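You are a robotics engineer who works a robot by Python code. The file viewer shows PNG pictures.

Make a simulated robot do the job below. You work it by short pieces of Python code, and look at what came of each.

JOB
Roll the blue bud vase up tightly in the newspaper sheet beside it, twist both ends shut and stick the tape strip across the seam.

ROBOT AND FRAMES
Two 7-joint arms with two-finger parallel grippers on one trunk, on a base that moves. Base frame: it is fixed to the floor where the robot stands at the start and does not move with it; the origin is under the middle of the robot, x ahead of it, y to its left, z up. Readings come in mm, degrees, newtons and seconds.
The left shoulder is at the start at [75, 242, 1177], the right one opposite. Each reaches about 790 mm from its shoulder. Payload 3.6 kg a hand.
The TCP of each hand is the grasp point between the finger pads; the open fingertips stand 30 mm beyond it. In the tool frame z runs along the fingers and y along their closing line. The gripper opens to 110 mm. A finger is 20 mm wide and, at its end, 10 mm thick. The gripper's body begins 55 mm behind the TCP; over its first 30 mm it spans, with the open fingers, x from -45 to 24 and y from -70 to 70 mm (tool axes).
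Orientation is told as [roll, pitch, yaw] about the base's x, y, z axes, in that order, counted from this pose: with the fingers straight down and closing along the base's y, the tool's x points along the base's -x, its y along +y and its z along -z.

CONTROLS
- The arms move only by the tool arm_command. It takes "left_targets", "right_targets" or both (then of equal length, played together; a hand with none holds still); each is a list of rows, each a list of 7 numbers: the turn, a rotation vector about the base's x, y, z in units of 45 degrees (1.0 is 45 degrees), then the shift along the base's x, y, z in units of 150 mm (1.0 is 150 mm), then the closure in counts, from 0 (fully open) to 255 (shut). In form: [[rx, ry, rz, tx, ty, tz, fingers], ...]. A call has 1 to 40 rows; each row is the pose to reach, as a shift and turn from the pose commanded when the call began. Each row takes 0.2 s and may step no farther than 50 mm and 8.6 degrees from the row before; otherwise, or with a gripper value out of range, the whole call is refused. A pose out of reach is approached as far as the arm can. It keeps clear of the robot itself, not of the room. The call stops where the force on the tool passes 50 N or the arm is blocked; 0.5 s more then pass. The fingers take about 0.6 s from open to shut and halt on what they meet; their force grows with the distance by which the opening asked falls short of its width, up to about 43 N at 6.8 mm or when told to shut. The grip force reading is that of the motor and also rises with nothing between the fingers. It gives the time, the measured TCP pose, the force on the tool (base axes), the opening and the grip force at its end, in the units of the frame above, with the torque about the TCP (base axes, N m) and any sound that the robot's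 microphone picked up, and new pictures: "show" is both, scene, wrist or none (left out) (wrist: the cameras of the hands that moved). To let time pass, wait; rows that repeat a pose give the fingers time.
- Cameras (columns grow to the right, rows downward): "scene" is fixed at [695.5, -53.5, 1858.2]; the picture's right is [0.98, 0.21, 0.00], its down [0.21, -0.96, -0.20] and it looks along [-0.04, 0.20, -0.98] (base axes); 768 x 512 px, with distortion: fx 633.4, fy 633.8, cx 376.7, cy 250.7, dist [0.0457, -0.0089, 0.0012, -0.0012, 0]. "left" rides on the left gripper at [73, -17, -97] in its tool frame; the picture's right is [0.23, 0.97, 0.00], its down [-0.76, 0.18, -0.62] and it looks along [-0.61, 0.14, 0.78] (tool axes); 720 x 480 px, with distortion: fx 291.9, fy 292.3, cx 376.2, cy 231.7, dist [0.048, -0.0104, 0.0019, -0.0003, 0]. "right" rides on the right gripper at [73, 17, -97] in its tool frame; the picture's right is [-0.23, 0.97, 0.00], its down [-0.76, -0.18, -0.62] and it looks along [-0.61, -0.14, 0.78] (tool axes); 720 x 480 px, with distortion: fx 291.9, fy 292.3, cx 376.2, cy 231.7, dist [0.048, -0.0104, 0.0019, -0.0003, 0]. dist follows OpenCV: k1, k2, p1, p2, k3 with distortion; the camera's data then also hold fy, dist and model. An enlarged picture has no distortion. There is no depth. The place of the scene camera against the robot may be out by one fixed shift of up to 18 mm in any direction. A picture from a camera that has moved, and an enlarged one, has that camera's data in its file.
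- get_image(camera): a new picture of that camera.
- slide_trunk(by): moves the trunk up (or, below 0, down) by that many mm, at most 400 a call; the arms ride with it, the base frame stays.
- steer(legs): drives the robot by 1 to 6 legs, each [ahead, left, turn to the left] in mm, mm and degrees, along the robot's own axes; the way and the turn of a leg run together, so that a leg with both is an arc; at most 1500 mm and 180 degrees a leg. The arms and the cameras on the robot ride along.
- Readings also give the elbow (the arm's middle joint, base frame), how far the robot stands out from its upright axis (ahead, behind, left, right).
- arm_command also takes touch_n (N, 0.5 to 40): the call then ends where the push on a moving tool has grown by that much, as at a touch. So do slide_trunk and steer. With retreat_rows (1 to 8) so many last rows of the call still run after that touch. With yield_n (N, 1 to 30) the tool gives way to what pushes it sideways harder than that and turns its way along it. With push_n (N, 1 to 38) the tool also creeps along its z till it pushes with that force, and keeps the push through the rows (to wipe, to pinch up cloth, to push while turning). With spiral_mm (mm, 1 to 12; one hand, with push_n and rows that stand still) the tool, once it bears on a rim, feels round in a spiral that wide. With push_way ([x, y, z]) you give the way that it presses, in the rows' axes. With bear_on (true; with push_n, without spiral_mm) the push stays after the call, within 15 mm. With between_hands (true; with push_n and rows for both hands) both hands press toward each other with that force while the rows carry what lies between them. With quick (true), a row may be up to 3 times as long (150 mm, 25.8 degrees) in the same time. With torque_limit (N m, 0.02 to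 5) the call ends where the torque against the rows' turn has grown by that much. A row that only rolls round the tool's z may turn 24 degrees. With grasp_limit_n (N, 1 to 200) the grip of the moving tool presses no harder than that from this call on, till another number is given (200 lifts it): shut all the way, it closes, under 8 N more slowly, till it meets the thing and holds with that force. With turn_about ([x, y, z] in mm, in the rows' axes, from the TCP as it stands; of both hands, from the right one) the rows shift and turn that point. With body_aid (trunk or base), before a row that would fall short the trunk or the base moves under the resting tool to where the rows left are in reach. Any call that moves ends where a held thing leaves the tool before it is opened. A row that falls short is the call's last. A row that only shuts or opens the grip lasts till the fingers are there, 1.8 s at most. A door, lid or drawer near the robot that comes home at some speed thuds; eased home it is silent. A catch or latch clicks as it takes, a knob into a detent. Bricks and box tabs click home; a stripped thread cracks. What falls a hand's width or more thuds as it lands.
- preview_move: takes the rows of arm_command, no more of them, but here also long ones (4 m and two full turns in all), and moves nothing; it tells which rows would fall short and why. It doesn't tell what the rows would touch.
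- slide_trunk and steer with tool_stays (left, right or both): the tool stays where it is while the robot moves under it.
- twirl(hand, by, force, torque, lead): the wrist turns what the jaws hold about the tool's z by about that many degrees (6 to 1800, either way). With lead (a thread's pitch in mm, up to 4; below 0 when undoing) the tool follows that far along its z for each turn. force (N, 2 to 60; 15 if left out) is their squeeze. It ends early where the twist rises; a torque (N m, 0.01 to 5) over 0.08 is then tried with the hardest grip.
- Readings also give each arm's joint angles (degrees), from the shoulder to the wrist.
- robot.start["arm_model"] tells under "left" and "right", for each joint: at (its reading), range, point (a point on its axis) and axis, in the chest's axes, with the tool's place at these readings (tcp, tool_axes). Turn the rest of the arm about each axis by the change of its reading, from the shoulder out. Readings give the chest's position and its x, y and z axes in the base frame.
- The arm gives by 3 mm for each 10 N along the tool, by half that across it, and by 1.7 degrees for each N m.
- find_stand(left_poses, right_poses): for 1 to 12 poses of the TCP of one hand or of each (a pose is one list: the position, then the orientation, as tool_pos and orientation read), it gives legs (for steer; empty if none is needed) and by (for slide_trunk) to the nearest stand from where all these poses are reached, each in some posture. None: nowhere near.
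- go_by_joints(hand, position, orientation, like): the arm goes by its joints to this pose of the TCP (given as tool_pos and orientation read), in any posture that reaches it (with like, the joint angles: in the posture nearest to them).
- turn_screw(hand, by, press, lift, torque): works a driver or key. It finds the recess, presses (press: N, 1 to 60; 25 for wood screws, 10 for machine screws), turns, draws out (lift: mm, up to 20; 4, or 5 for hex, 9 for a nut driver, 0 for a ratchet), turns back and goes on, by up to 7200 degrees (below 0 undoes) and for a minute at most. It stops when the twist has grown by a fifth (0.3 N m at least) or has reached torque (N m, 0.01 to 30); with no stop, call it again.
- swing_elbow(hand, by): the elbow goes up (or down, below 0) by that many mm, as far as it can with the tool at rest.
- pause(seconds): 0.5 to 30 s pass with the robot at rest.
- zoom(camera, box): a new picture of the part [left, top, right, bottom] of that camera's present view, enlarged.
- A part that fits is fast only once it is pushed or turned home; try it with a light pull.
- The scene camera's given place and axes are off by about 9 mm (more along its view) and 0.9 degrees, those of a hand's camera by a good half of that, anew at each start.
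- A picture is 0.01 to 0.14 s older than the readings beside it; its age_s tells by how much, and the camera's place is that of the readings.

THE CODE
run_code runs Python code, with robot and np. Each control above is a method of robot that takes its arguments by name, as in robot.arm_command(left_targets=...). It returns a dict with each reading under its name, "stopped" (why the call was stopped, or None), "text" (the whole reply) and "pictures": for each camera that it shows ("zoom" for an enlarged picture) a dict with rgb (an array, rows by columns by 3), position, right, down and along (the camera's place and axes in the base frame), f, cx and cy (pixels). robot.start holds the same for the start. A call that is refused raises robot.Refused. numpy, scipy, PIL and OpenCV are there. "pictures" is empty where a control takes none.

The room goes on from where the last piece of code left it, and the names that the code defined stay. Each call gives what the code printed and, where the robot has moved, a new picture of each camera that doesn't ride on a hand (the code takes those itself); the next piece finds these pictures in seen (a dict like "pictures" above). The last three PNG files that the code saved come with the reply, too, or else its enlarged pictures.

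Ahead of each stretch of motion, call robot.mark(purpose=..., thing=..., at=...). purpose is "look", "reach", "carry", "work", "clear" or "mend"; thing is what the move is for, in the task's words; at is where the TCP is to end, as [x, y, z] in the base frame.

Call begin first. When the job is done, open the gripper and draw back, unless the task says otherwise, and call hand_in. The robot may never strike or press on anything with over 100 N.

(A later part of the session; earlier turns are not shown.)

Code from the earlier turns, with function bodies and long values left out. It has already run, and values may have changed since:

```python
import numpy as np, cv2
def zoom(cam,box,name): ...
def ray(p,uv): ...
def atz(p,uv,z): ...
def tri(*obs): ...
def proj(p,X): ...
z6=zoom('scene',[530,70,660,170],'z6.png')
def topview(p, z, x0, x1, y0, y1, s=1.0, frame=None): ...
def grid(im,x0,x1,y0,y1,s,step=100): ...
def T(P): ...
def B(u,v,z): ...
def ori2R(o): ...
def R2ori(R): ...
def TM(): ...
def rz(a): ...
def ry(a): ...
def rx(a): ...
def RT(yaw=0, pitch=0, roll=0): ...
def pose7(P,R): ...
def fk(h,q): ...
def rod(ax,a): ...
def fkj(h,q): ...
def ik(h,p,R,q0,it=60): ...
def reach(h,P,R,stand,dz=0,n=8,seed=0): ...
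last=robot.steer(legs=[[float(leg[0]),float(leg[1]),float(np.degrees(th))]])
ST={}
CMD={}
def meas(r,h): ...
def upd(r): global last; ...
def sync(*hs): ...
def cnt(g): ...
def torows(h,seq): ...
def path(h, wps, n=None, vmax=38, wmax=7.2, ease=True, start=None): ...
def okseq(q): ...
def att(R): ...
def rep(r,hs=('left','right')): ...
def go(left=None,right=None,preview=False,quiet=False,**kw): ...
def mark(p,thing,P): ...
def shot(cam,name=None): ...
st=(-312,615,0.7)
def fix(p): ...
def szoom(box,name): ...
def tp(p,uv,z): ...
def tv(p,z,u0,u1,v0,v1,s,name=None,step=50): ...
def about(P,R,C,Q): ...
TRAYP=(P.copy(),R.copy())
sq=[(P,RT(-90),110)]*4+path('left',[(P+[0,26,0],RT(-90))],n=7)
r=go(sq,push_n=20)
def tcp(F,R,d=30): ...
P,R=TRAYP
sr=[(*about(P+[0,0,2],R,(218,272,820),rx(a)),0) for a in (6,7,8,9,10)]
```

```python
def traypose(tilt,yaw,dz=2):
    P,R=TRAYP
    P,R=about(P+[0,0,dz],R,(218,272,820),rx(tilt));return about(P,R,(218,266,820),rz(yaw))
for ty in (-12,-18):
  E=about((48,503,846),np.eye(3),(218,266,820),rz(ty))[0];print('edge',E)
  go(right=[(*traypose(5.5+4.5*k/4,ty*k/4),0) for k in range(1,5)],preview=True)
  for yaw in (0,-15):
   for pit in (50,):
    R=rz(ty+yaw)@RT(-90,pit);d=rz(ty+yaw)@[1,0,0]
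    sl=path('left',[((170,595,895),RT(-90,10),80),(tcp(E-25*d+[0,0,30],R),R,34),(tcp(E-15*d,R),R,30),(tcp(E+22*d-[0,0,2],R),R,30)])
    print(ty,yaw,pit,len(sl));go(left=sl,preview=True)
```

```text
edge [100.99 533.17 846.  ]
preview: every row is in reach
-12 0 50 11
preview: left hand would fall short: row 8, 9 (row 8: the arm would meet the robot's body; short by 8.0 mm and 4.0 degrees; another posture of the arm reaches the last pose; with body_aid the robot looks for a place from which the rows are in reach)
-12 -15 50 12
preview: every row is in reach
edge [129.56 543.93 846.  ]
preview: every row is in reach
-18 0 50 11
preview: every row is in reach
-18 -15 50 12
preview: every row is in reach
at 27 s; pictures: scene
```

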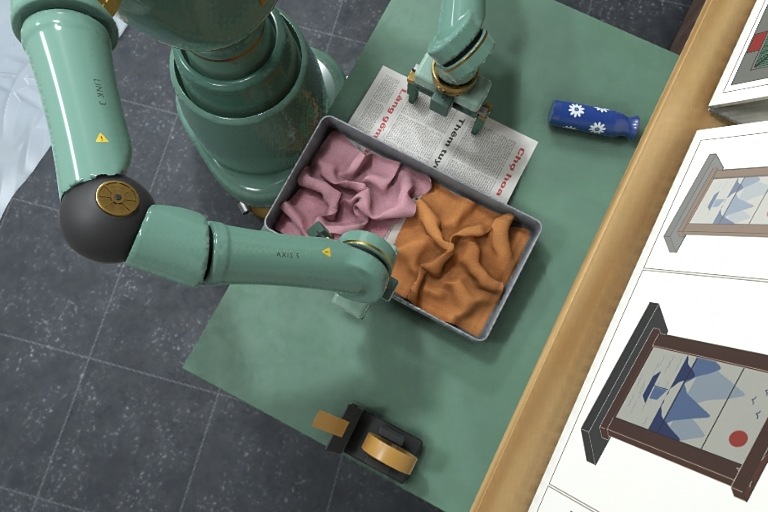

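```python
TY=-17
E=about((48,505,846),np.eye(3),(218,266,820),rz(TY))[0]
Rp=rz(TY-6)@RT(-90,50);d=rz(TY-6)@[1,0,0]
mark('mend','newspaper sheet',tcp(E-22*d+[0,0,4],Rp))
sl=path('left',[((180,592,885),RT(-90,4),100),(tcp(E-20*d+[0,25,55],rz(TY)@RT(-90,35)),rz(TY)@RT(-90,35),45),(tcp(E-22*d+[0,0,4],Rp),Rp,32)],n=14)
P,R=CMD['right']
sr=[(P,R,0)]*2+path('right',[(*traypose(10,TY),0)],n=8)
print(okseq(sl));r=go(sl,sr,preview=True)
if 'every row' in r['text']:
    go(sl,sr)
    q1=szoom([330,50,600,280],'q1.png');q2=szoom([360,90,460,170],'q2.png');L7=shot('left','left.png')
```

```text
True
preview: every row is in reach
t 30.1 stopped: None
left [ 84.9 566.6 859.5] z[ 0.71 -0.29 -0.64] y[ 0.59 -0.25  0.77] F [-1.2  0.1  2. ] M [ 0.01  0.04 -0.02] gap 31.8 gf 0.2 q [72, 12, -107, 118, 38, -103, 35]
right [214.7 254.4 882.8] z[ 0.05  0.13 -0.99] y[0.29 0.95 0.14] F [ 0.7  0.6 -0.2] M [-0.35  0.1  -0.04] gap 2.5 gf 43.4 q [111, 55, -128, 87, -92, 66, -156]
  > left joints allow a turn about the tool's z of: [250.0, -200.0]
  > right joints allow a turn about the tool's z of: [330.0, -10.0]
at 30 s; pictures: scene, q1.png, q2.png, left.png
```

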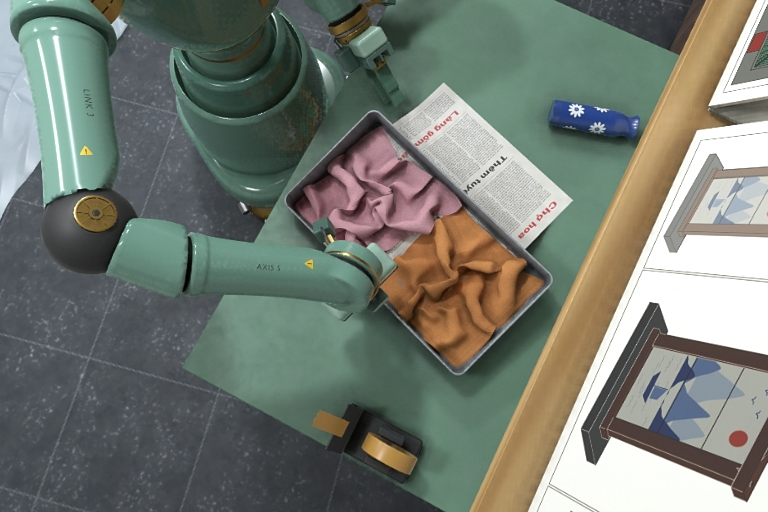

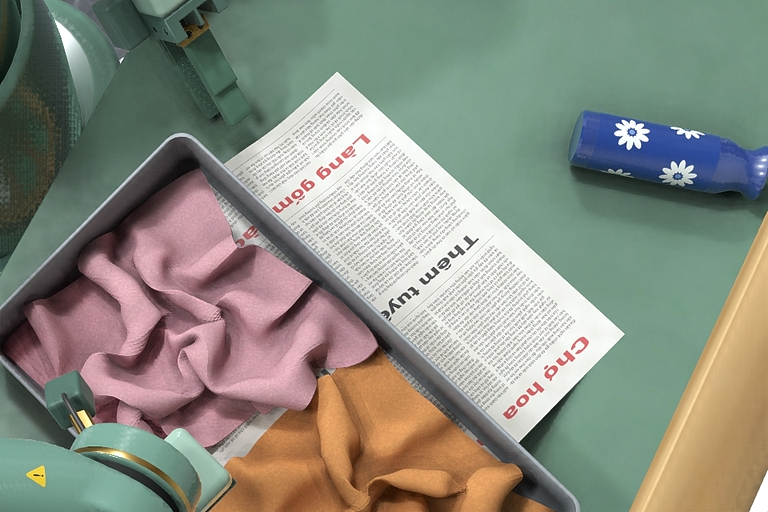

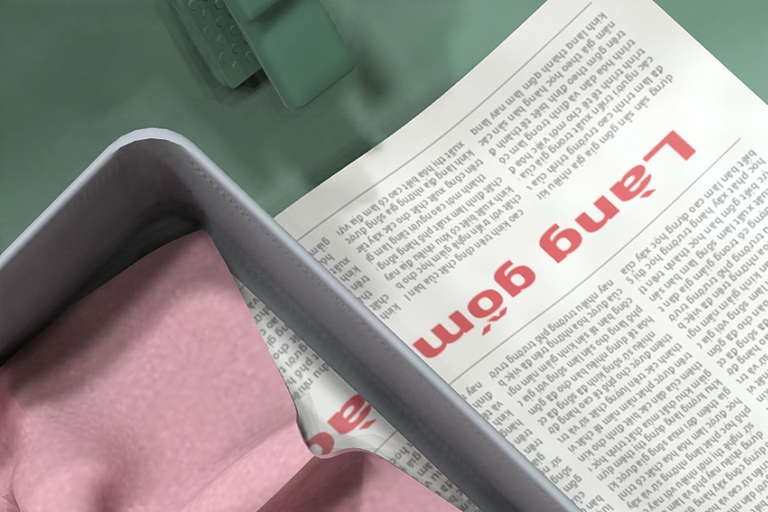

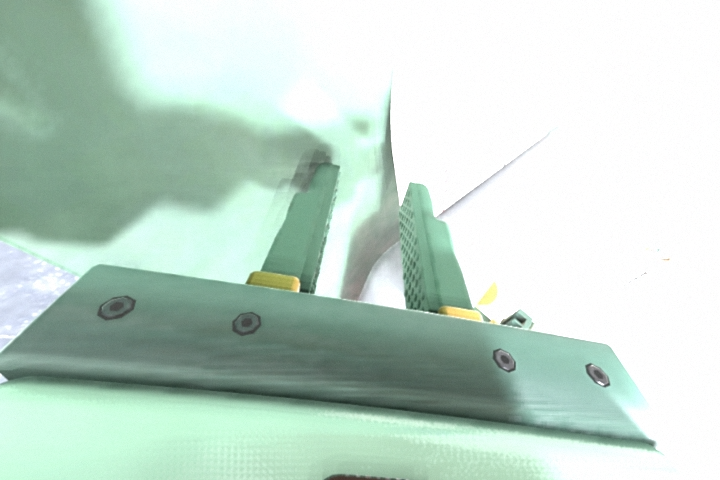

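```python
sync('left');CMD['left']=(CMD['left'][0]-[0,0,.6],CMD['left'][1])
c0=tp(q1,(338,72),821.5);c1=tp(q1,(625,335),821.5);print(c0,c1,np.linalg.norm(c1-c0),np.degrees(np.arctan2(*(c1-c0)[1::-1])))
n=(c1-c0)/np.linalg.norm(c1-c0);w=np.array([-n[1],n[0],0])
def onplane(p,uv,P0,n):
    o,d=ray(p,uv);o=T(o);d=TM().T@d;return o+d*((P0-o)@n)/(d@n)
for uv in [(275,215),(320,184),(370,152),(420,113),(470,72),(520,25)]:
    X=onplane(q2,uv,c0,n);print(X.round(1),'from corner',((X-c0)@w).round(1))
for uv in [(398,200),(394,170),(391,130),(391,90)]:
    X=onplane(L7,uv,c0,n);print('L',X.round(1),((X-c0)@w).round(1))
P,R=ST['left'];F=P+30*R[:,2];print('F',F,(F-c0)@n,(F-c0)@w)
print('upper tip seen',tp(q2,(326,88),(F+26*R[:,1])[2]),'is',F+26*R[:,1])
```

```text
[161.9 638.  821.5] [447.5 544.5 821.5] 300.5155736397034 -18.127461008344227
[122.4 517.2 853.6] from corner -127.1
[127.6 533.4 845.8] from corner -110.1
[133.7 551.8 835.2] from corner -90.7
[139.7 570.2 829.4] from corner -71.3
[145.8 588.8 825.1] from corner -51.7
[151.8 607.1 825.2] from corner -32.5
L [126.3 529.3 838.4] -114.3
L [131.6 545.5 830.5] -97.3
L [138.1 565.4 822.7] -76.4
L [144.  583.3 817.6] -57.5
F [106.14 557.84 840.22] -28.05229717927879 -93.53391836502784
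upper tip seen [119.4 552.1 860.1] is [121.5  551.26 860.13]
at 30 s; pictures: none, as the robot has not moved
```

```python
Rp=rz(-18-12)@RT(-90,52)
def Fp(a,b,z): X=c0+a*n+b*w;X[2]=z;return X
mark('mend','newspaper sheet',tcp(Fp(25,-114,843.5),Rp))
sl=path('left',[(tcp(Fp(-18,-106,843.5),Rp),Rp,32),(tcp(Fp(25,-114,843.5),Rp),Rp,32)],n=7)
r=go(sl,preview=True)
if 'every row' in r['text']:
    go(sl,touch_n=5)
    q2=szoom([360,80,470,170],'q2.png');L7=shot('left','left.png')
```

```text
preview: every row is in reach
t 33.0 stopped: None
left [129.4 534.7 861.2] z[ 0.68 -0.39 -0.62] y[ 0.54 -0.3   0.79] F [ 0.3 -0.2  0.3] M [-0.01 -0.02 -0.05] gap 32.3 gf 0.0 q [77, 10, -110, 108, 32, -82, 26]
  > left joints allow a turn about the tool's z of: [240.0, -190.0]
at 33 s; pictures: scene, q2.png, left.png
```

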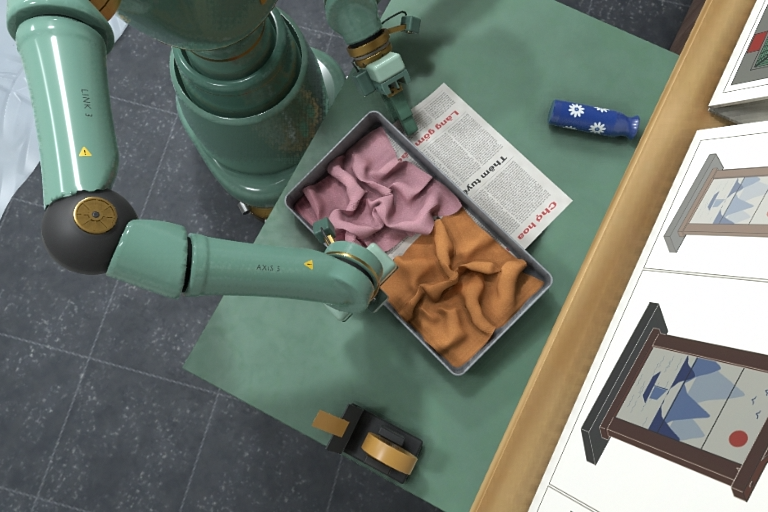

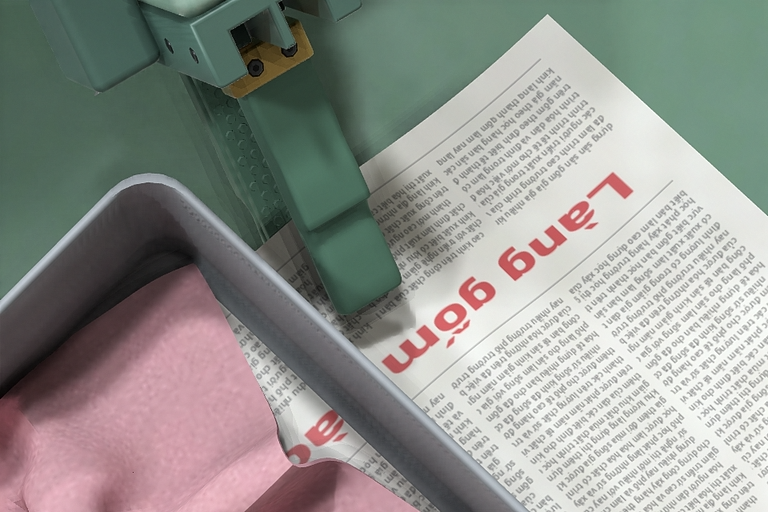

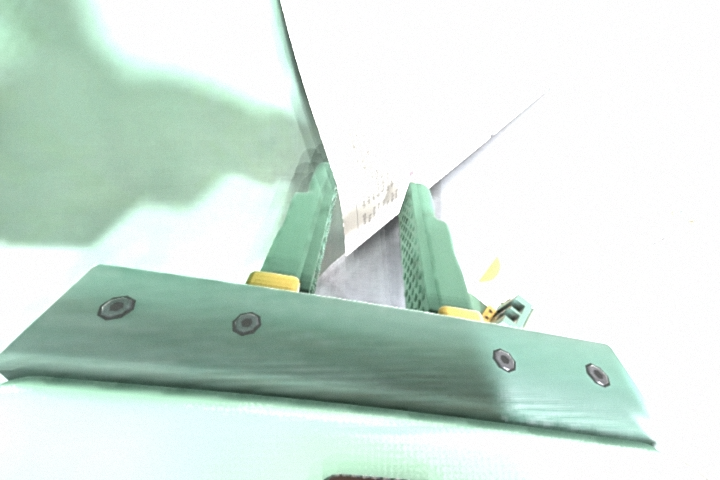

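```python
P,R=CMD['left']
go([(P+[0,0,3],R,12),(P+[0,0,5],R,0),(P+[0,0,5],R,0)],grasp_limit_n=25)
R2_=rz(-30)@RT(-90,46)
mark('mend','newspaper sheet',tcp(Fp(40,-116,900),R2_))
go(path('left',[(tcp(Fp(40,-116,900),R2_),R2_,0)],n=8),touch_n=7);rep(last,('right',))
q2=szoom([330,60,510,210],'q2.png');R8=shot('right','right.png')
```

```text
t 34.1 stopped: None
left [129.4 534.4 867.9] z[ 0.68 -0.39 -0.62] y[ 0.54 -0.3   0.79] F [0.2 0.1 0.6] M [-0.04 -0.01 -0.02] gap 1.9 gf 6.8 q [78, 10, -109, 108, 33, -83, 26]
  > left joints allow a turn about the tool's z of: [250.0, -190.0]
t 36.8 stopped: None
left [143.9 526.6 921.1] z[ 0.63 -0.36 -0.69] y[ 0.6  -0.34  0.72] F [ 0.3 -1.4 -2.2] M [ 0.    0.   -0.02] gap 1.8 gf 25.4 q [85, 8, -102, 109, 51, -84, 19]
  > left joints allow a turn about the tool's z of: [240.0, -210.0]
t 36.8 stopped: None
right [213.5 253.1 882.5] z[ 0.04  0.15 -0.99] y[0.29 0.94 0.16] F [-0.9  1.3 -0.8] M [0.33 0.17 0.1 ] gap 2.5 gf 43.0 q [108, 55, -125, 86, -93, 67, -158]
  > left joints allow a turn about the tool's z of: [240.0, -210.0]
at 38 s; pictures: scene, q2.png, right.png
```

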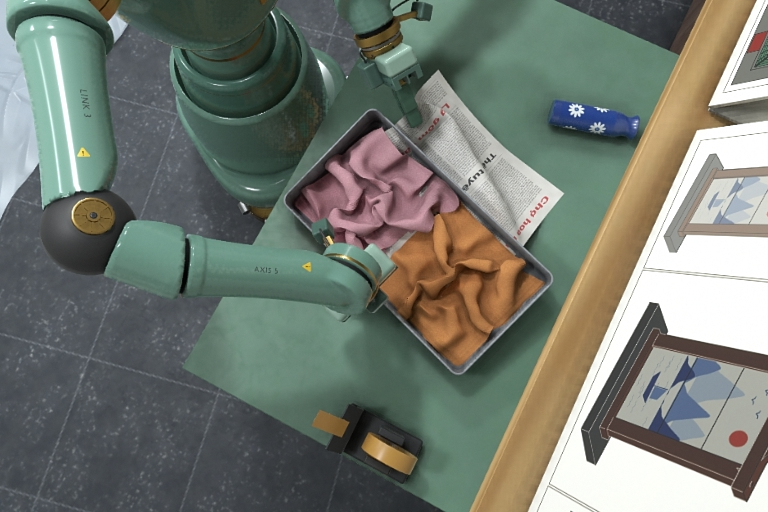

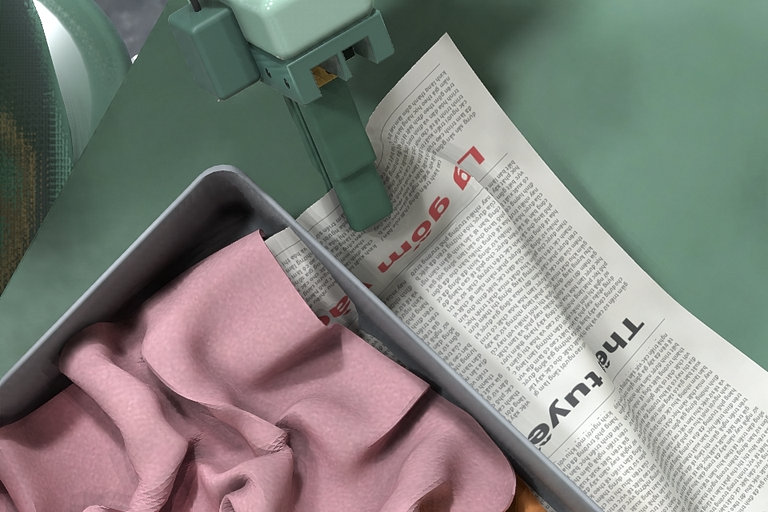

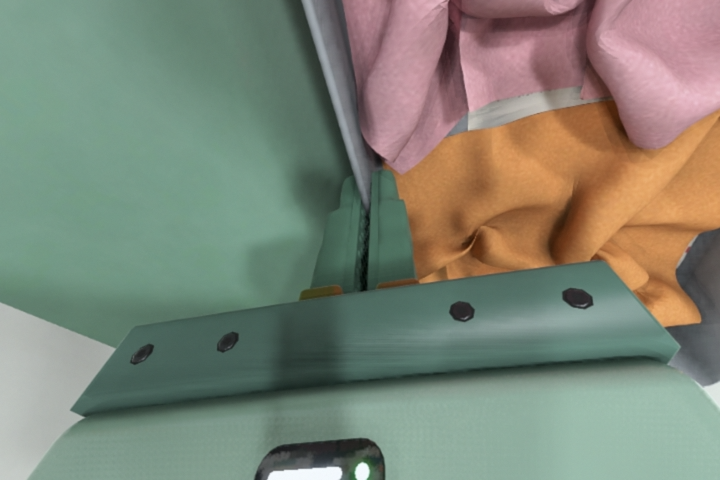

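```python
R2_=rz(-28)@RT(-90,38)
F=Fp(66,-134,918)
mark('mend','newspaper sheet',tcp(F,R2_))
sl=path('left',[(tcp(Fp(52,-120,912),R2_),rz(-29)@RT(-90,42),0),(tcp(F,R2_),R2_,0)],n=9)
sr=path('right',[(*traypose(0,TY,0),0)],n=9)
go(sl,sr,touch_n=7)
q2=szoom([290,60,590,330],'q2.png');R8=shot('right','right.png')
```

```text
t 40.1 stopped: None
left [167.5 498.9 942.7] z[ 0.54 -0.29 -0.79] y[ 0.7  -0.37  0.61] F [ 0.1  0.3 -1.6] M [ 0.01 -0.02  0.04] gap 1.8 gf 26.5 q [92, 2, -99, 98, 68, -84, 12]
right [217.8 265.2 884.8] z[ 0.   -0.01 -1.  ] y[ 0.29  0.96 -0.01] F [-0.6 -0.8  1.3] M [ 0.42 -0.09  0.13] gap 2.5 gf 42.9 q [110, 50, -127, 86, -101, 74, -151]
  > left joints allow a turn about the tool's z of: [210.0, -200.0]
  > right joints allow a turn about the tool's z of: [330.0, -20.0]
at 40 s; pictures: scene, q2.png, right.png
```

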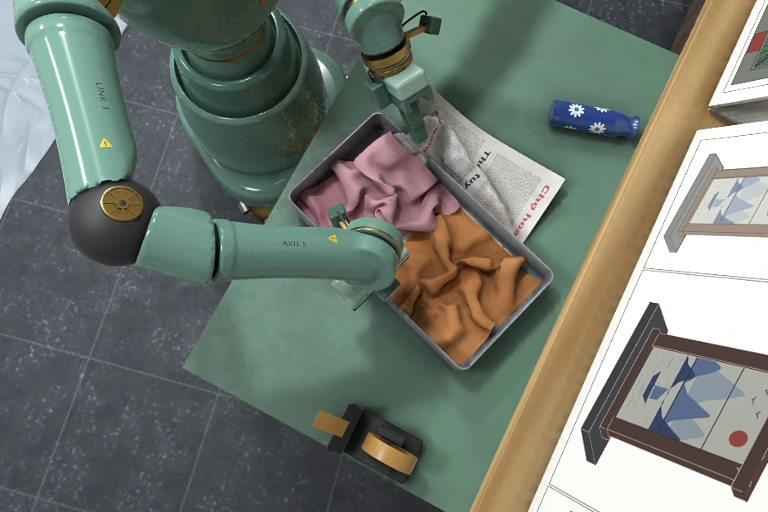

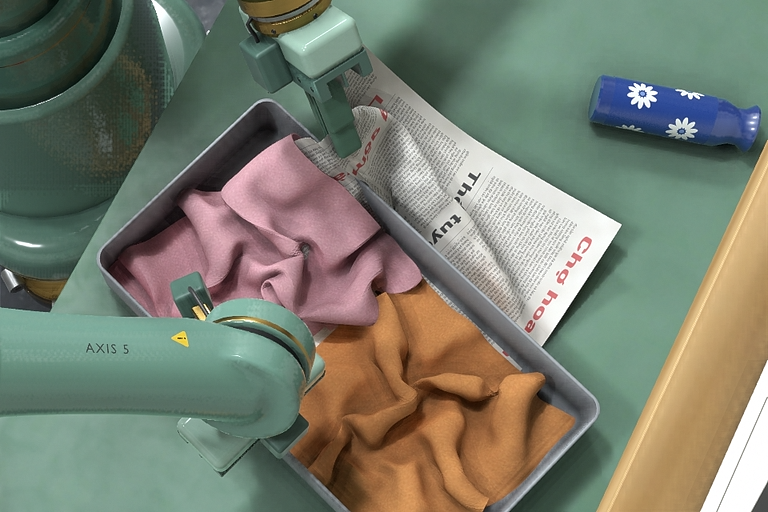

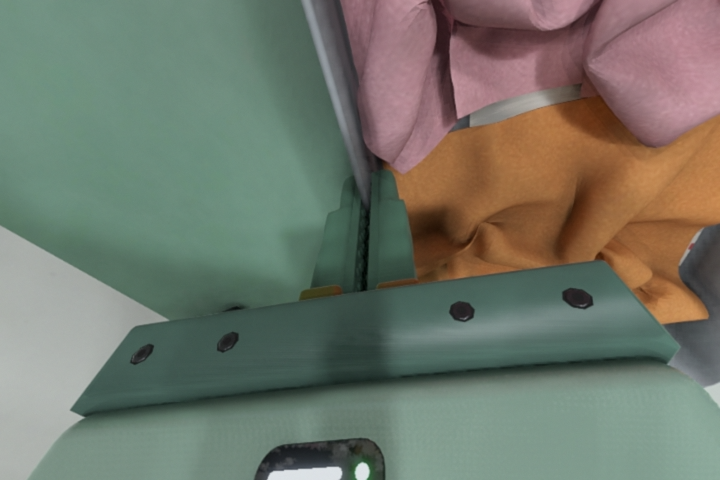

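```python
R2_=rz(-24)@RT(-90,22)
F=Fp(85,-130,1000)
mark('mend','newspaper sheet',tcp(F,R2_))
go(path('left',[(tcp(F,R2_),R2_,0)],n=8),touch_n=7);rep(last,('right',))
q2=szoom([290,60,590,330],'q2.png');R8=shot('right','right.png')
```

```text
t 44.5 stopped: None
left [ 191.8  492.1 1028.4] z[ 0.34 -0.15 -0.93] y[ 0.85 -0.37  0.38] F [ 1.7 -0.6 -1.4] M [-0.03 -0.02 -0.02] gap 1.8 gf 26.0 q [102, -5, -90, 80, 103, -95, 0]
  > left joints allow a turn about the tool's z of: [170.0, -200.0]
t 44.5 stopped: None
right [217.8 264.8 885.2] z[ 0.   -0.01 -1.  ] y[ 0.29  0.96 -0.01] F [0.2 0.4 0.1] M [ 0.43 -0.13  0.35] gap 2.5 gf 43.1 q [110, 50, -127, 86, -101, 74, -151]
  > left joints allow a turn about the tool's z of: [170.0, -200.0]
at 45 s; pictures: scene, q2.png, right.png
```

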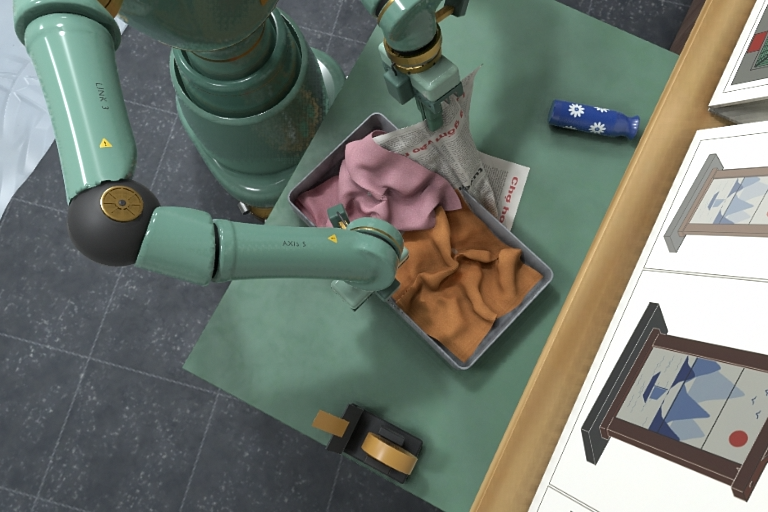

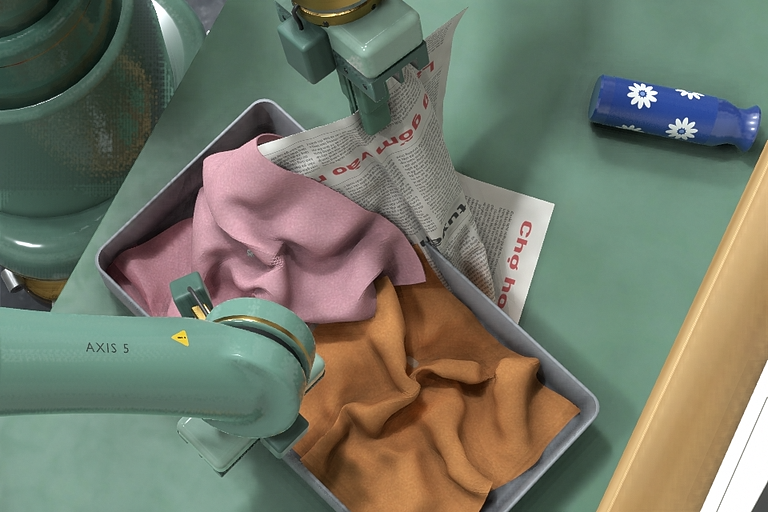

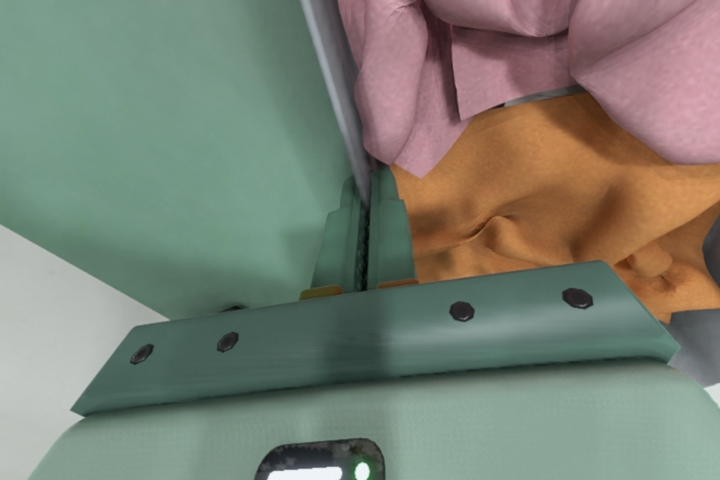

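```python
R2_=rz(-20)@RT(-90,14)
F=Fp(112,-112,1085)
mark('mend','newspaper sheet',tcp(F,R2_))
sl=path('left',[(tcp(F,R2_),R2_,0)],n=8)
if 'every row' in go(sl,preview=True)['text']:
    go(sl,touch_n=7);rep(last,('right',))
    q2=szoom([290,20,590,330],'q2.png');R8=shot('right','right.png')
```

```text
preview: every row is in reach
t 49.6 stopped: None
left [ 226.   497.9 1114.9] z[ 0.23 -0.08 -0.97] y[ 0.91 -0.33  0.24] F [-0.3  0.5 -1.4] M [-0.04  0.03 -0.07] gap 1.8 gf 25.7 q [111, -12, -84, 55, 123, -110, -7]
  > left joints allow a turn about the tool's z of: [170.0, -200.0]
t 49.6 stopped: None
right [217.6 264.8 885.1] z[-0.   -0.01 -1.  ] y[ 0.29  0.96 -0.01] F [-0.4  0.4  0.9] M [ 0.4  -0.16  0.21] gap 2.5 gf 42.4 q [110, 50, -127, 86, -101, 74, -151]
  > left joints allow a turn about the tool's z of: [170.0, -200.0]
at 50 s; pictures: scene, q2.png, right.png
```

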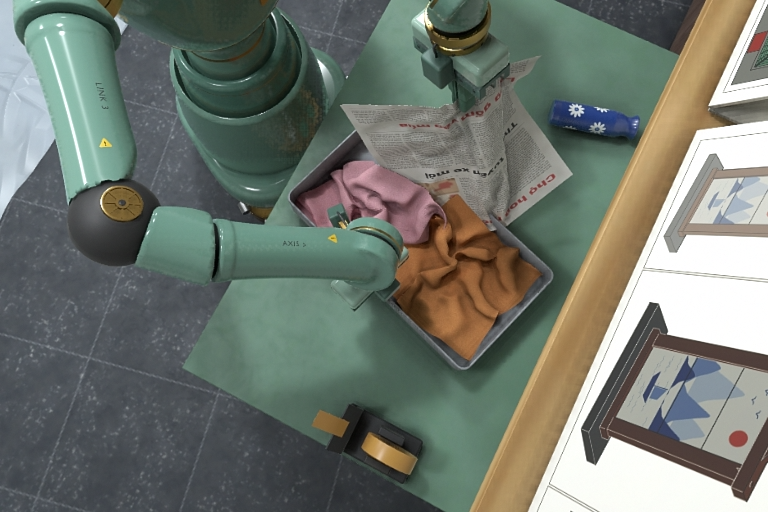

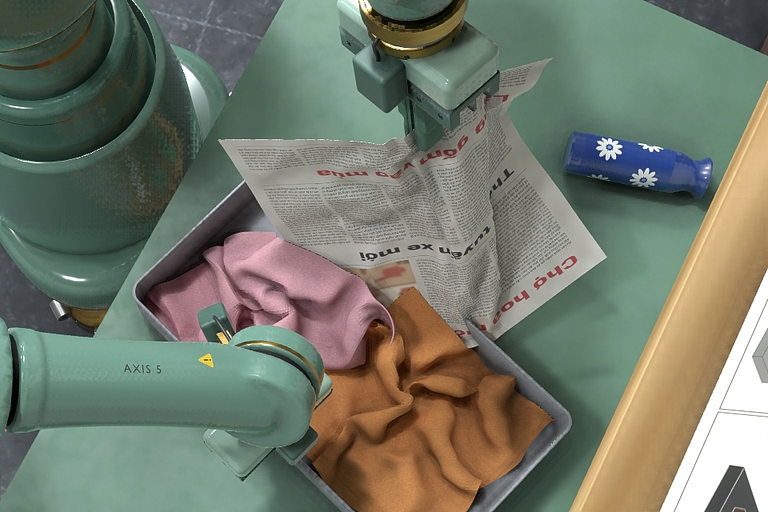

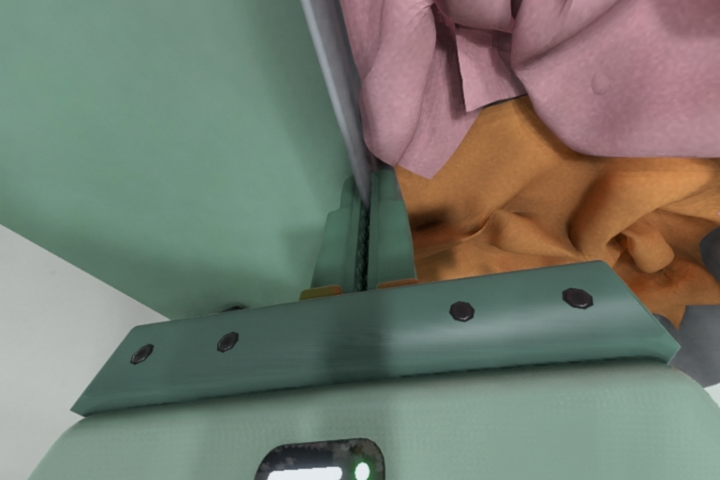

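```python
R2_=rz(-16)@RT(-90,14)
F=Fp(125,-100,1165)
mark('mend','newspaper sheet',tcp(F,R2_))
sl=path('left',[(tcp(F,R2_),R2_,0)],n=7)
if 'every row' in go(sl,preview=True)['text']:
    go(sl,touch_n=7);rep(last,('right',))
    q2=szoom([290,0,620,330],'q2.png');R8=shot('right','right.png')
```

```text
preview: every row is in reach
t 54.0 stopped: None
left [ 241.1  507.1 1195.2] z[ 0.23 -0.07 -0.97] y[ 0.93 -0.27  0.24] F [-0.1 -0.1  0.1] M [-0.   -0.03  0.  ] gap 1.8 gf 25.9 q [119, -18, -80, 36, 131, -120, -10]
  > left joints allow a turn about the tool's z of: [170.0, -190.0]
t 54.0 stopped: None
right [217.7 264.9 885.2] z[-0.   -0.01 -1.  ] y[ 0.29  0.96 -0.01] F [-0.5  0.1  0.6] M [ 0.35 -0.23  0.18] gap 2.5 gf 42.8 q [110, 50, -127, 86, -101, 74, -151]
  > left joints allow a turn about the tool's z of: [170.0, -190.0]
at 55 s; pictures: scene, q2.png, right.png
```

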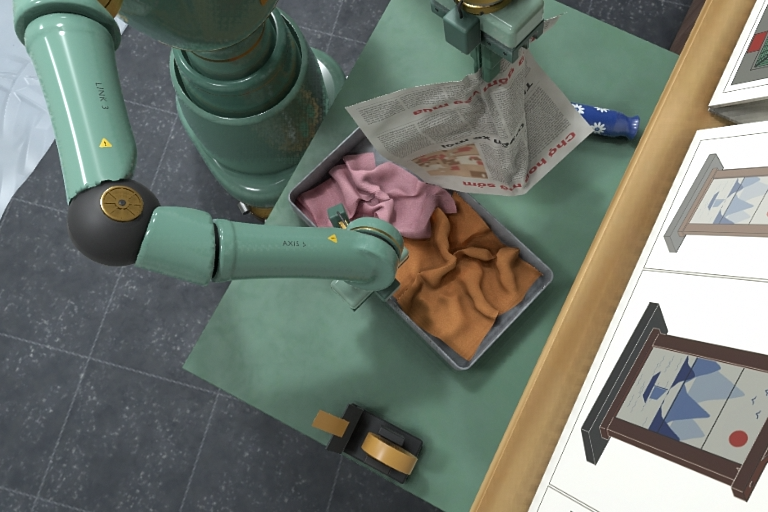

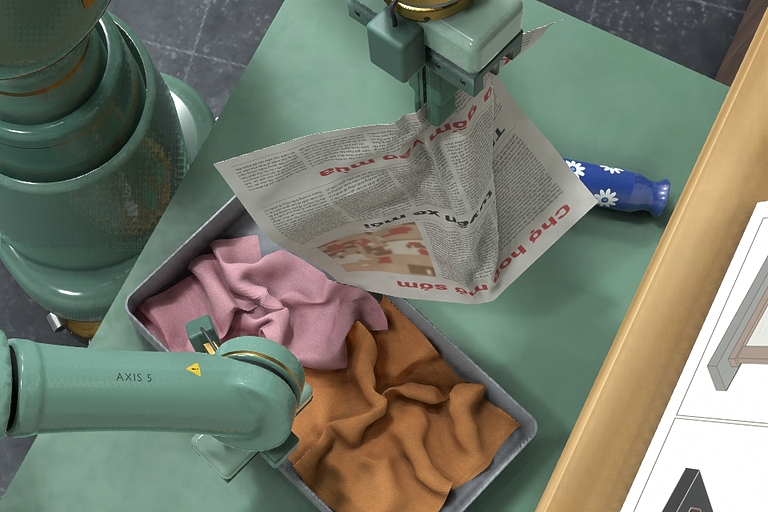

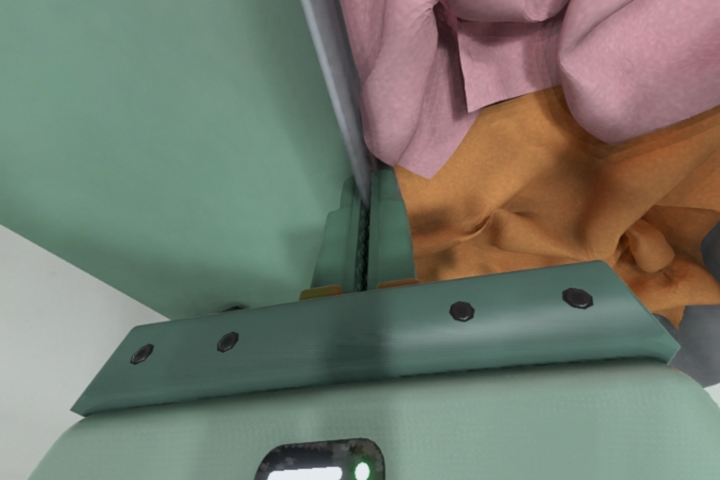

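```python
mark('mend','tray that stood on the newspaper sheet',(218,256,884))
P,R=TRAYP
go(right=path('right',[(P+[0,-10,0.5],R,0)],n=6))
mark('clear','tray that stood on the newspaper sheet',(190,270,980))
P,R=CMD['right']
sr=[(P,R,22),(P+[0,0,4],R,24)]+path('right',[(P+[0,0,45],R,26),((170,275,985),RT(-25,10,12),40)],start=(P+[0,0,4],R,24))
if 'every row' in go(right=sr,preview=True)['text']: go(right=sr)
q2=szoom([330,0,620,220],'q2.png');R8=shot('right','right.png');L8=shot('left','left.png')
```

```text
t 57.0 stopped: None
right [218.  254.  882.6] z[ 0.01 -0.01 -1.  ] y[ 0.01  1.   -0.01] F [ 0.9 -0.1  0.1] M [ 0.55 -0.11 -0.09] gap 2.5 gf 43.3 q [110, 51, -128, 86, -101, 73, -169]
  > right joints allow a turn about the tool's z of: [350.0, 0.0]
preview: every row is in reach
t 59.5 stopped: None
right [169.6 274.1 983.6] z[ 0.17  0.18 -0.97] y[0.39 0.89 0.23] F [0.5 0.3 0.6] M [-0.    0.04 -0.01] gap 39.5 gf 0.1 q [124, 69, -122, 109, -104, 76, -141]
  > right joints allow a turn about the tool's z of: [310.0, -30.0]
at 60 s; pictures: scene, q2.png, right.png, left.png
```

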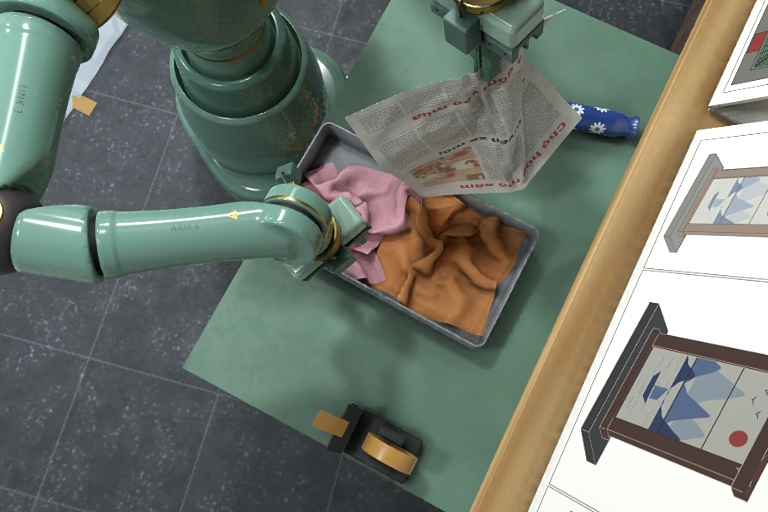

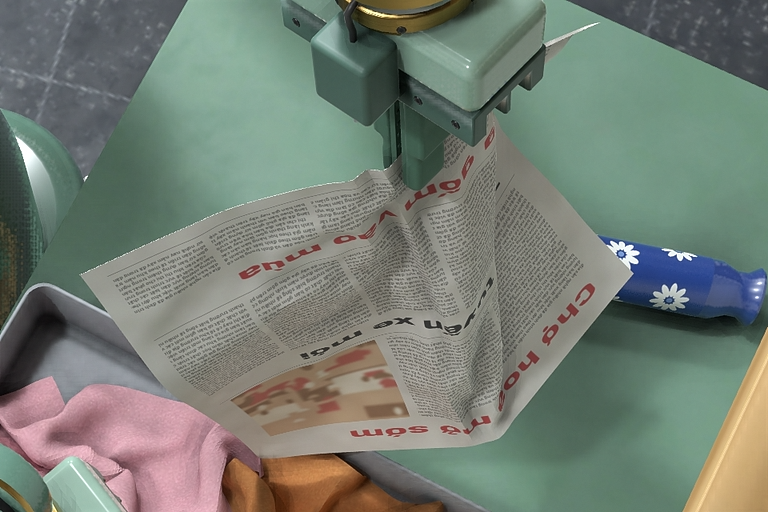

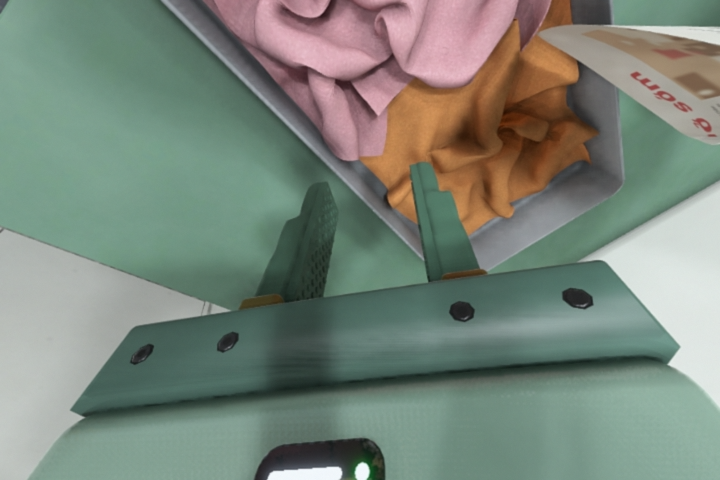

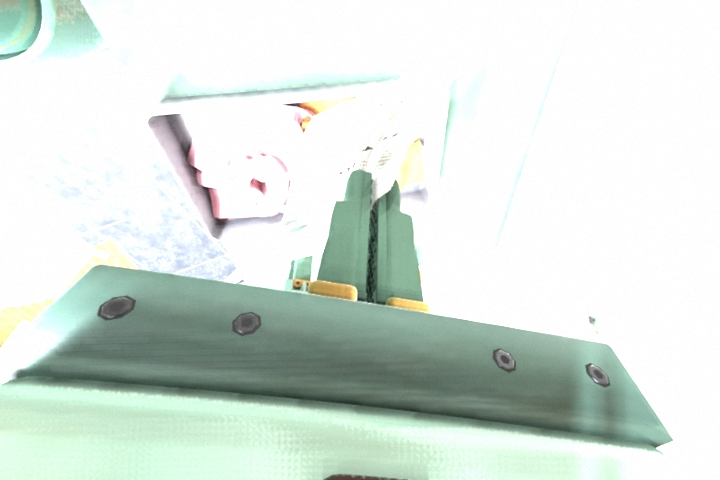

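```python
X,e=tri((q2,(262,458)),(R8,(540,33)));print('bottom right',T(X),e)
P,R=ST['left'];F=P+30*R[:,2];print('F',F)
def atdist(p,uv,C,L):
    o,d=ray(p,uv);o=T(o);d=TM().T@d;b=(C-o)@d;h=L*L-(np.linalg.norm(C-o)**2-b*b)
    return [(o+d*(b+s*np.sqrt(max(h,0)))).round() for s in (-1,1)]
G=P+8*R[:,2]
print('ridge end',atdist(q2,(497,438),G,298));print('bottom left',atdist(q2,(632,265),G,312));print('top right',atdist(q2,(80,273),G,183));print('top left',atdist(q2,(598,22),G,110))
print('vase',[tp(fix(z6),uv,844) for uv in [(180,152),(148,272),(490,210),(470,342),(603,233),(566,358)]])
```

```text
bottom right [222.67 424.05 861.8 ] [0.7, 0.7]
F [ 247.25  505.27 1165.77]
ridge end [array([ 323.,  307., 1393.]), array([357., 491., 913.])]
bottom left [array([ 332.,  353., 1443.]), array([385., 629., 938.])]
top right [array([ 133.,  361., 1210.]), array([ 113.,  390., 1129.])]
top left [array([ 293.,  536., 1280.]), array([ 293.,  604., 1185.])]
vase [array([345.1, 683.7, 844. ]), array([353. , 640.3, 844. ]), array([444.4, 711.6, 844. ]), array([456.5, 666. , 844. ]), array([480.6, 721.1, 844. ]), array([486.6, 675.2, 844. ])]
at 60 s; pictures: none, as the robot has not moved
```

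```python
VC=np.array([407,677.6,843.])
for yaw in (0,180,):
  for pit in (35,45,55,62):
    for rl in (0,18):
      R=rz(15)@rx(rl)@RT(yaw,pit)
      o=reach('right',VC-15*R[:,2],R,st,n=8);print(yaw,pit,rl,[x[:2] for x in o if x[1][5]>0][:1],[x[:2] for x in o if x[1][5]<0][:1])
def LS(p,yaw): return rz(yaw)@RT(-90,p,-12)
wps=[((225,560,1195),LS(16,0)),((215,672,1165),LS(20,16)),((205,680,1110),LS(26,16)),((130,680,1000),LS(38,10)),((48,680,885),LS(46,4))]
sl=path('left',[(tcp(F,R),R,0) for F,R in wps],vmax=30)
print(len(sl));go(sl,preview=True)
```

```text
0 35 0 [] []
0 35 18 [] []
0 45 0 [(11, [85, -12, -115, 30, -127, 38, -134])] [(12, [76, -11, -82, 30, 49, -46, 57])]
0 45 18 [(18, [83, -5, -108, 35, -113, 26, -135])] [(19, [75, -4, -81, 35, 63, -35, 51])]
0 55 0 [(10, [86, -9, -121, 41, -154, 35, -101])] [(17, [71, -6, -80, 41, 26, -43, 73])]
0 55 18 [(6, [79, -1, -103, 44, -158, 25, -98])] [(22, [70, -1, -78, 44, 32, -31, 74])]
0 62 0 [(6, [59, -9, -55, 43, 158, 39, -135])] [(18, [67, -5, -78, 43, 9, -41, 82])]
0 62 18 [] [(22, [65, -1, -73, 45, 10, -29, 86])]
180 35 0 [] []
180 35 18 [] []
180 45 0 [(11, [84, -12, -110, 30, -131, 39, 45])] [(12, [78, -11, -89, 30, 54, -45, -120])]
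180 45 18 [(19, [81, -4, -99, 35, -121, 29, 41])] [(19, [78, -4, -90, 35, 69, -32, -126])]
180 55 0 [(9, [85, -8, -118, 41, -155, 36, 77])] [(17, [76, -6, -93, 41, 32, -42, -100])]
180 55 18 [(5, [76, -1, -95, 44, -159, 27, 74])] [(22, [78, -1, -99, 44, 35, -26, -89])]
180 62 0 [(10, [54, -13, -38, 43, 152, 37, 33])] [(18, [73, -5, -92, 43, 14, -41, -87])]
180 62 18 [] [(23, [72, 0, -91, 45, 11, -29, -75])]
21
preview: left hand would fall short: row 20, 21 (row 20: the arm would meet the robot's body; short by 20.0 mm and 1.0 degrees; the last pose is in reach with the trunk moved by 50.0 mm; with body_aid the robot looks for a place from which the rows are in reach)
at 60 s; pictures: scene
```

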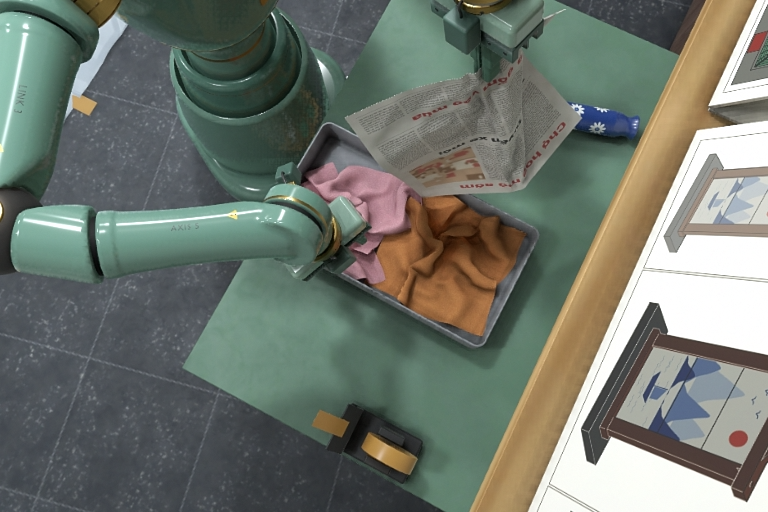

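```python
for Fe,pe in [((62,682,870),36),((62,682,870),44),((50,682,870),32)]:
    wps=[((225,560,1195),LS(16,0)),((215,672,1165),LS(20,16)),((205,682,1110),LS(26,16)),((135,682,995),LS(34,10)),(Fe,LS(pe,3))]
    sl=path('left',[(tcp(F,R),R,0) for F,R in wps],vmax=30)
    print(len(sl));go(sl,preview=True)
```

```text
21
preview: every row is in reach
21
preview: every row is in reach
21
preview: every row is in reach
at 60 s; pictures: scene
```

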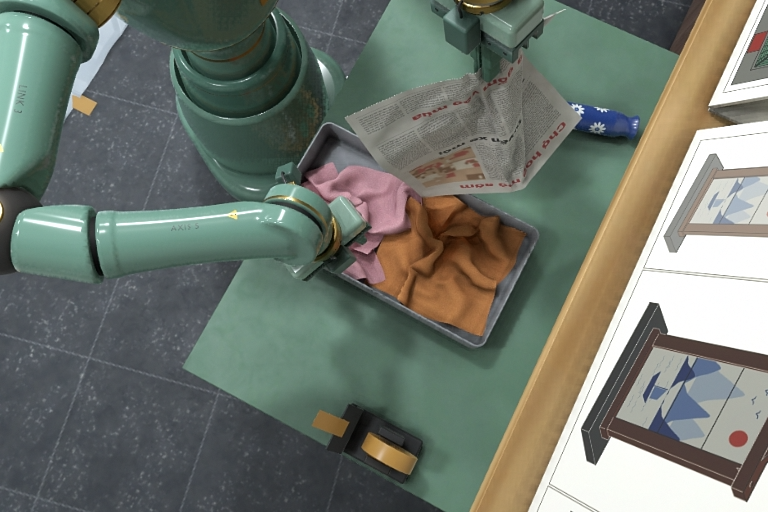

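```python
mark('carry','newspaper sheet',tcp((62,682,870),LS(44,3)))
wps=[((232,550,1195),LS(16,-4)),((215,655,1180),LS(20,12)),((208,680,1135),LS(26,15))]
sl=path('left',[(tcp(F,R),R,0) for F,R in wps],vmax=24)
go(sl)
q2=szoom([380,0,680,200],'q2.png');R8=shot('right','right.png')
```

```text
t 62.6 stopped: None
left [ 192.6  683.  1161.9] z[ 0.47 -0.09 -0.88] y[0.87 0.23 0.44] F [ 0.2 -1.2  0. ] M [ 0.01  0.   -0.01] gap 1.8 gf 25.6 q [119, 27, -87, 106, 117, -104, 34]
  > left joints allow a turn about the tool's z of: [230.0, -180.0]
at 63 s; pictures: scene, q2.png, right.png
```

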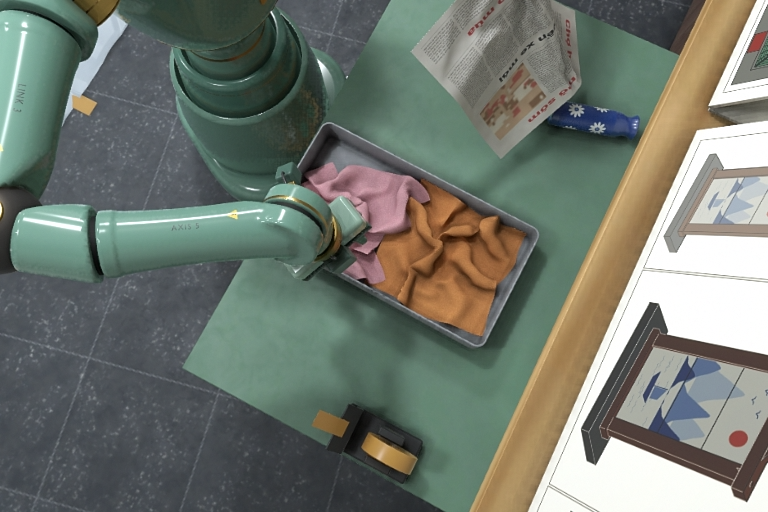

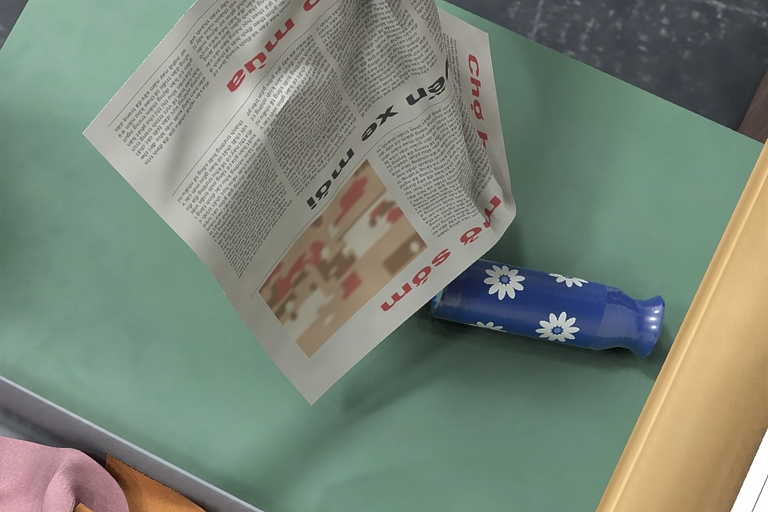

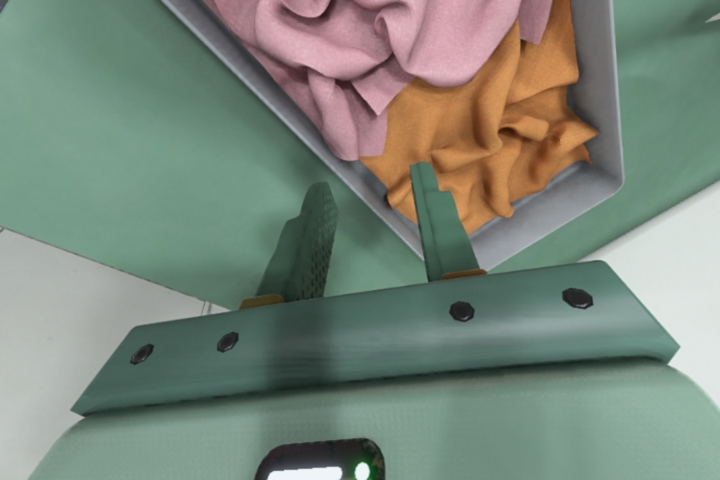

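```python
X,e=tri((q2,(313,404)),(R8,(704,20)));print('bottom right',T(X),e)
P,R=ST['left'];G=P+8*R[:,2]
print('ridge end',atdist(q2,(513,220),G,298));print('bottom left',atdist(q2,(489,33),G,312));print('top right',atdist(q2,(83,133),G,183))
q3=szoom([380,0,680,200],'q3.png')
```

```text
bottom right [308.78 542.06 859.2 ] [0.4, 0.4]
ridge end [array([ 335.,  459., 1295.]), array([367., 686., 911.])]
bottom left [array([ 296.,  475., 1365.]), array([303., 811., 891.])]
top right [array([ 145.,  511., 1116.]), array([ 133.,  542., 1056.])]
at 63 s; pictures: q3.png
```

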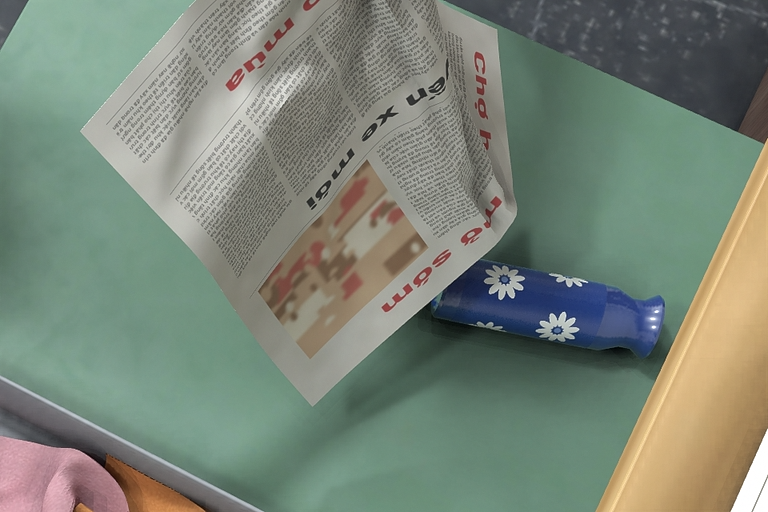

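```python
wps=[((165,674,1103),LS(28,10)),((118,674,1038),LS(33,6)),((78,677,960),LS(38,2)),((54,680,872),LS(40,0))]
sl=path('left',[(tcp(F,R),R,0) for F,R in wps],vmax=22)
if 'every row' in go(sl,preview=True)['text']:
    go(sl)
    q2=szoom([350,0,650,220],'q2.png');R8=shot('right','right.png');tv(q2,822,0,440,440,860,2.0,'tv.png')
```

```text
preview: left hand would fall short: row 12, 13, 14, 15 (row 12: joint 4 at its end (1 is at the shoulder); short by 21.0 mm and 1.0 degrees; another posture of the arm reaches the last pose; with body_aid the robot looks for a place from which the rows are in reach)
at 63 s; pictures: scene
```

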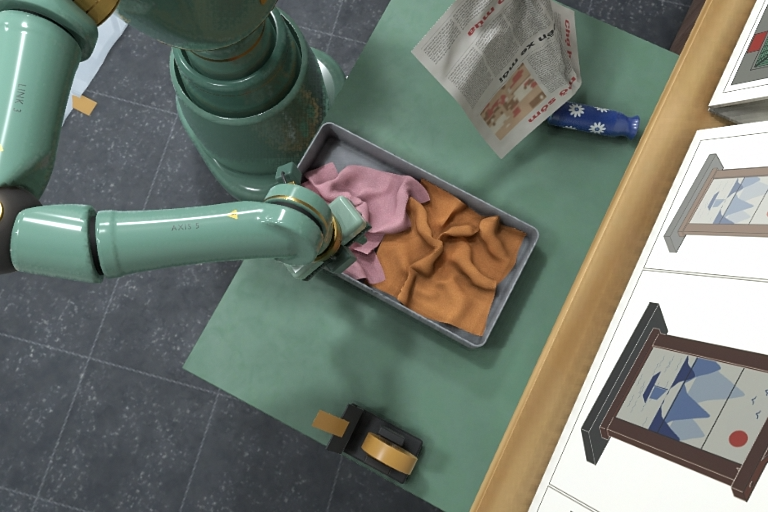

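```python
for pe in [(24,24,26,32),(22,20,20,28),(20,16,15,24)]:
    wps=[((167,672,1103),LS(pe[0],10)),((120,670,1038),LS(pe[1],6)),((80,674,960),LS(pe[2],2)),((56,678,872),LS(pe[3],0))]
    sl=path('left',[(tcp(F,R),R,0) for F,R in wps],vmax=22)
    if 'every row' in go(sl,preview=True)['text']:
        go(sl)
        q2=szoom([350,0,650,220],'q2.png');R8=shot('right','right.png');tv(q2,822,0,440,440,860,2.0,'tv.png')
        break
```

```text
preview: every row is in reach
t 67.1 stopped: None
left [ 41.1 684.5 896.3] z[ 0.52 -0.21 -0.83] y[0.85 0.01 0.53] F [0.9 0.1 1.1] M [ 0.   -0.01  0.01] gap 1.8 gf 26.3 q [85, 31, -110, 140, 59, -101, 55]
  > left joints allow a turn about the tool's z of: [260.0, -190.0]
at 67 s; pictures: scene, q2.png, right.png, tv.png
```

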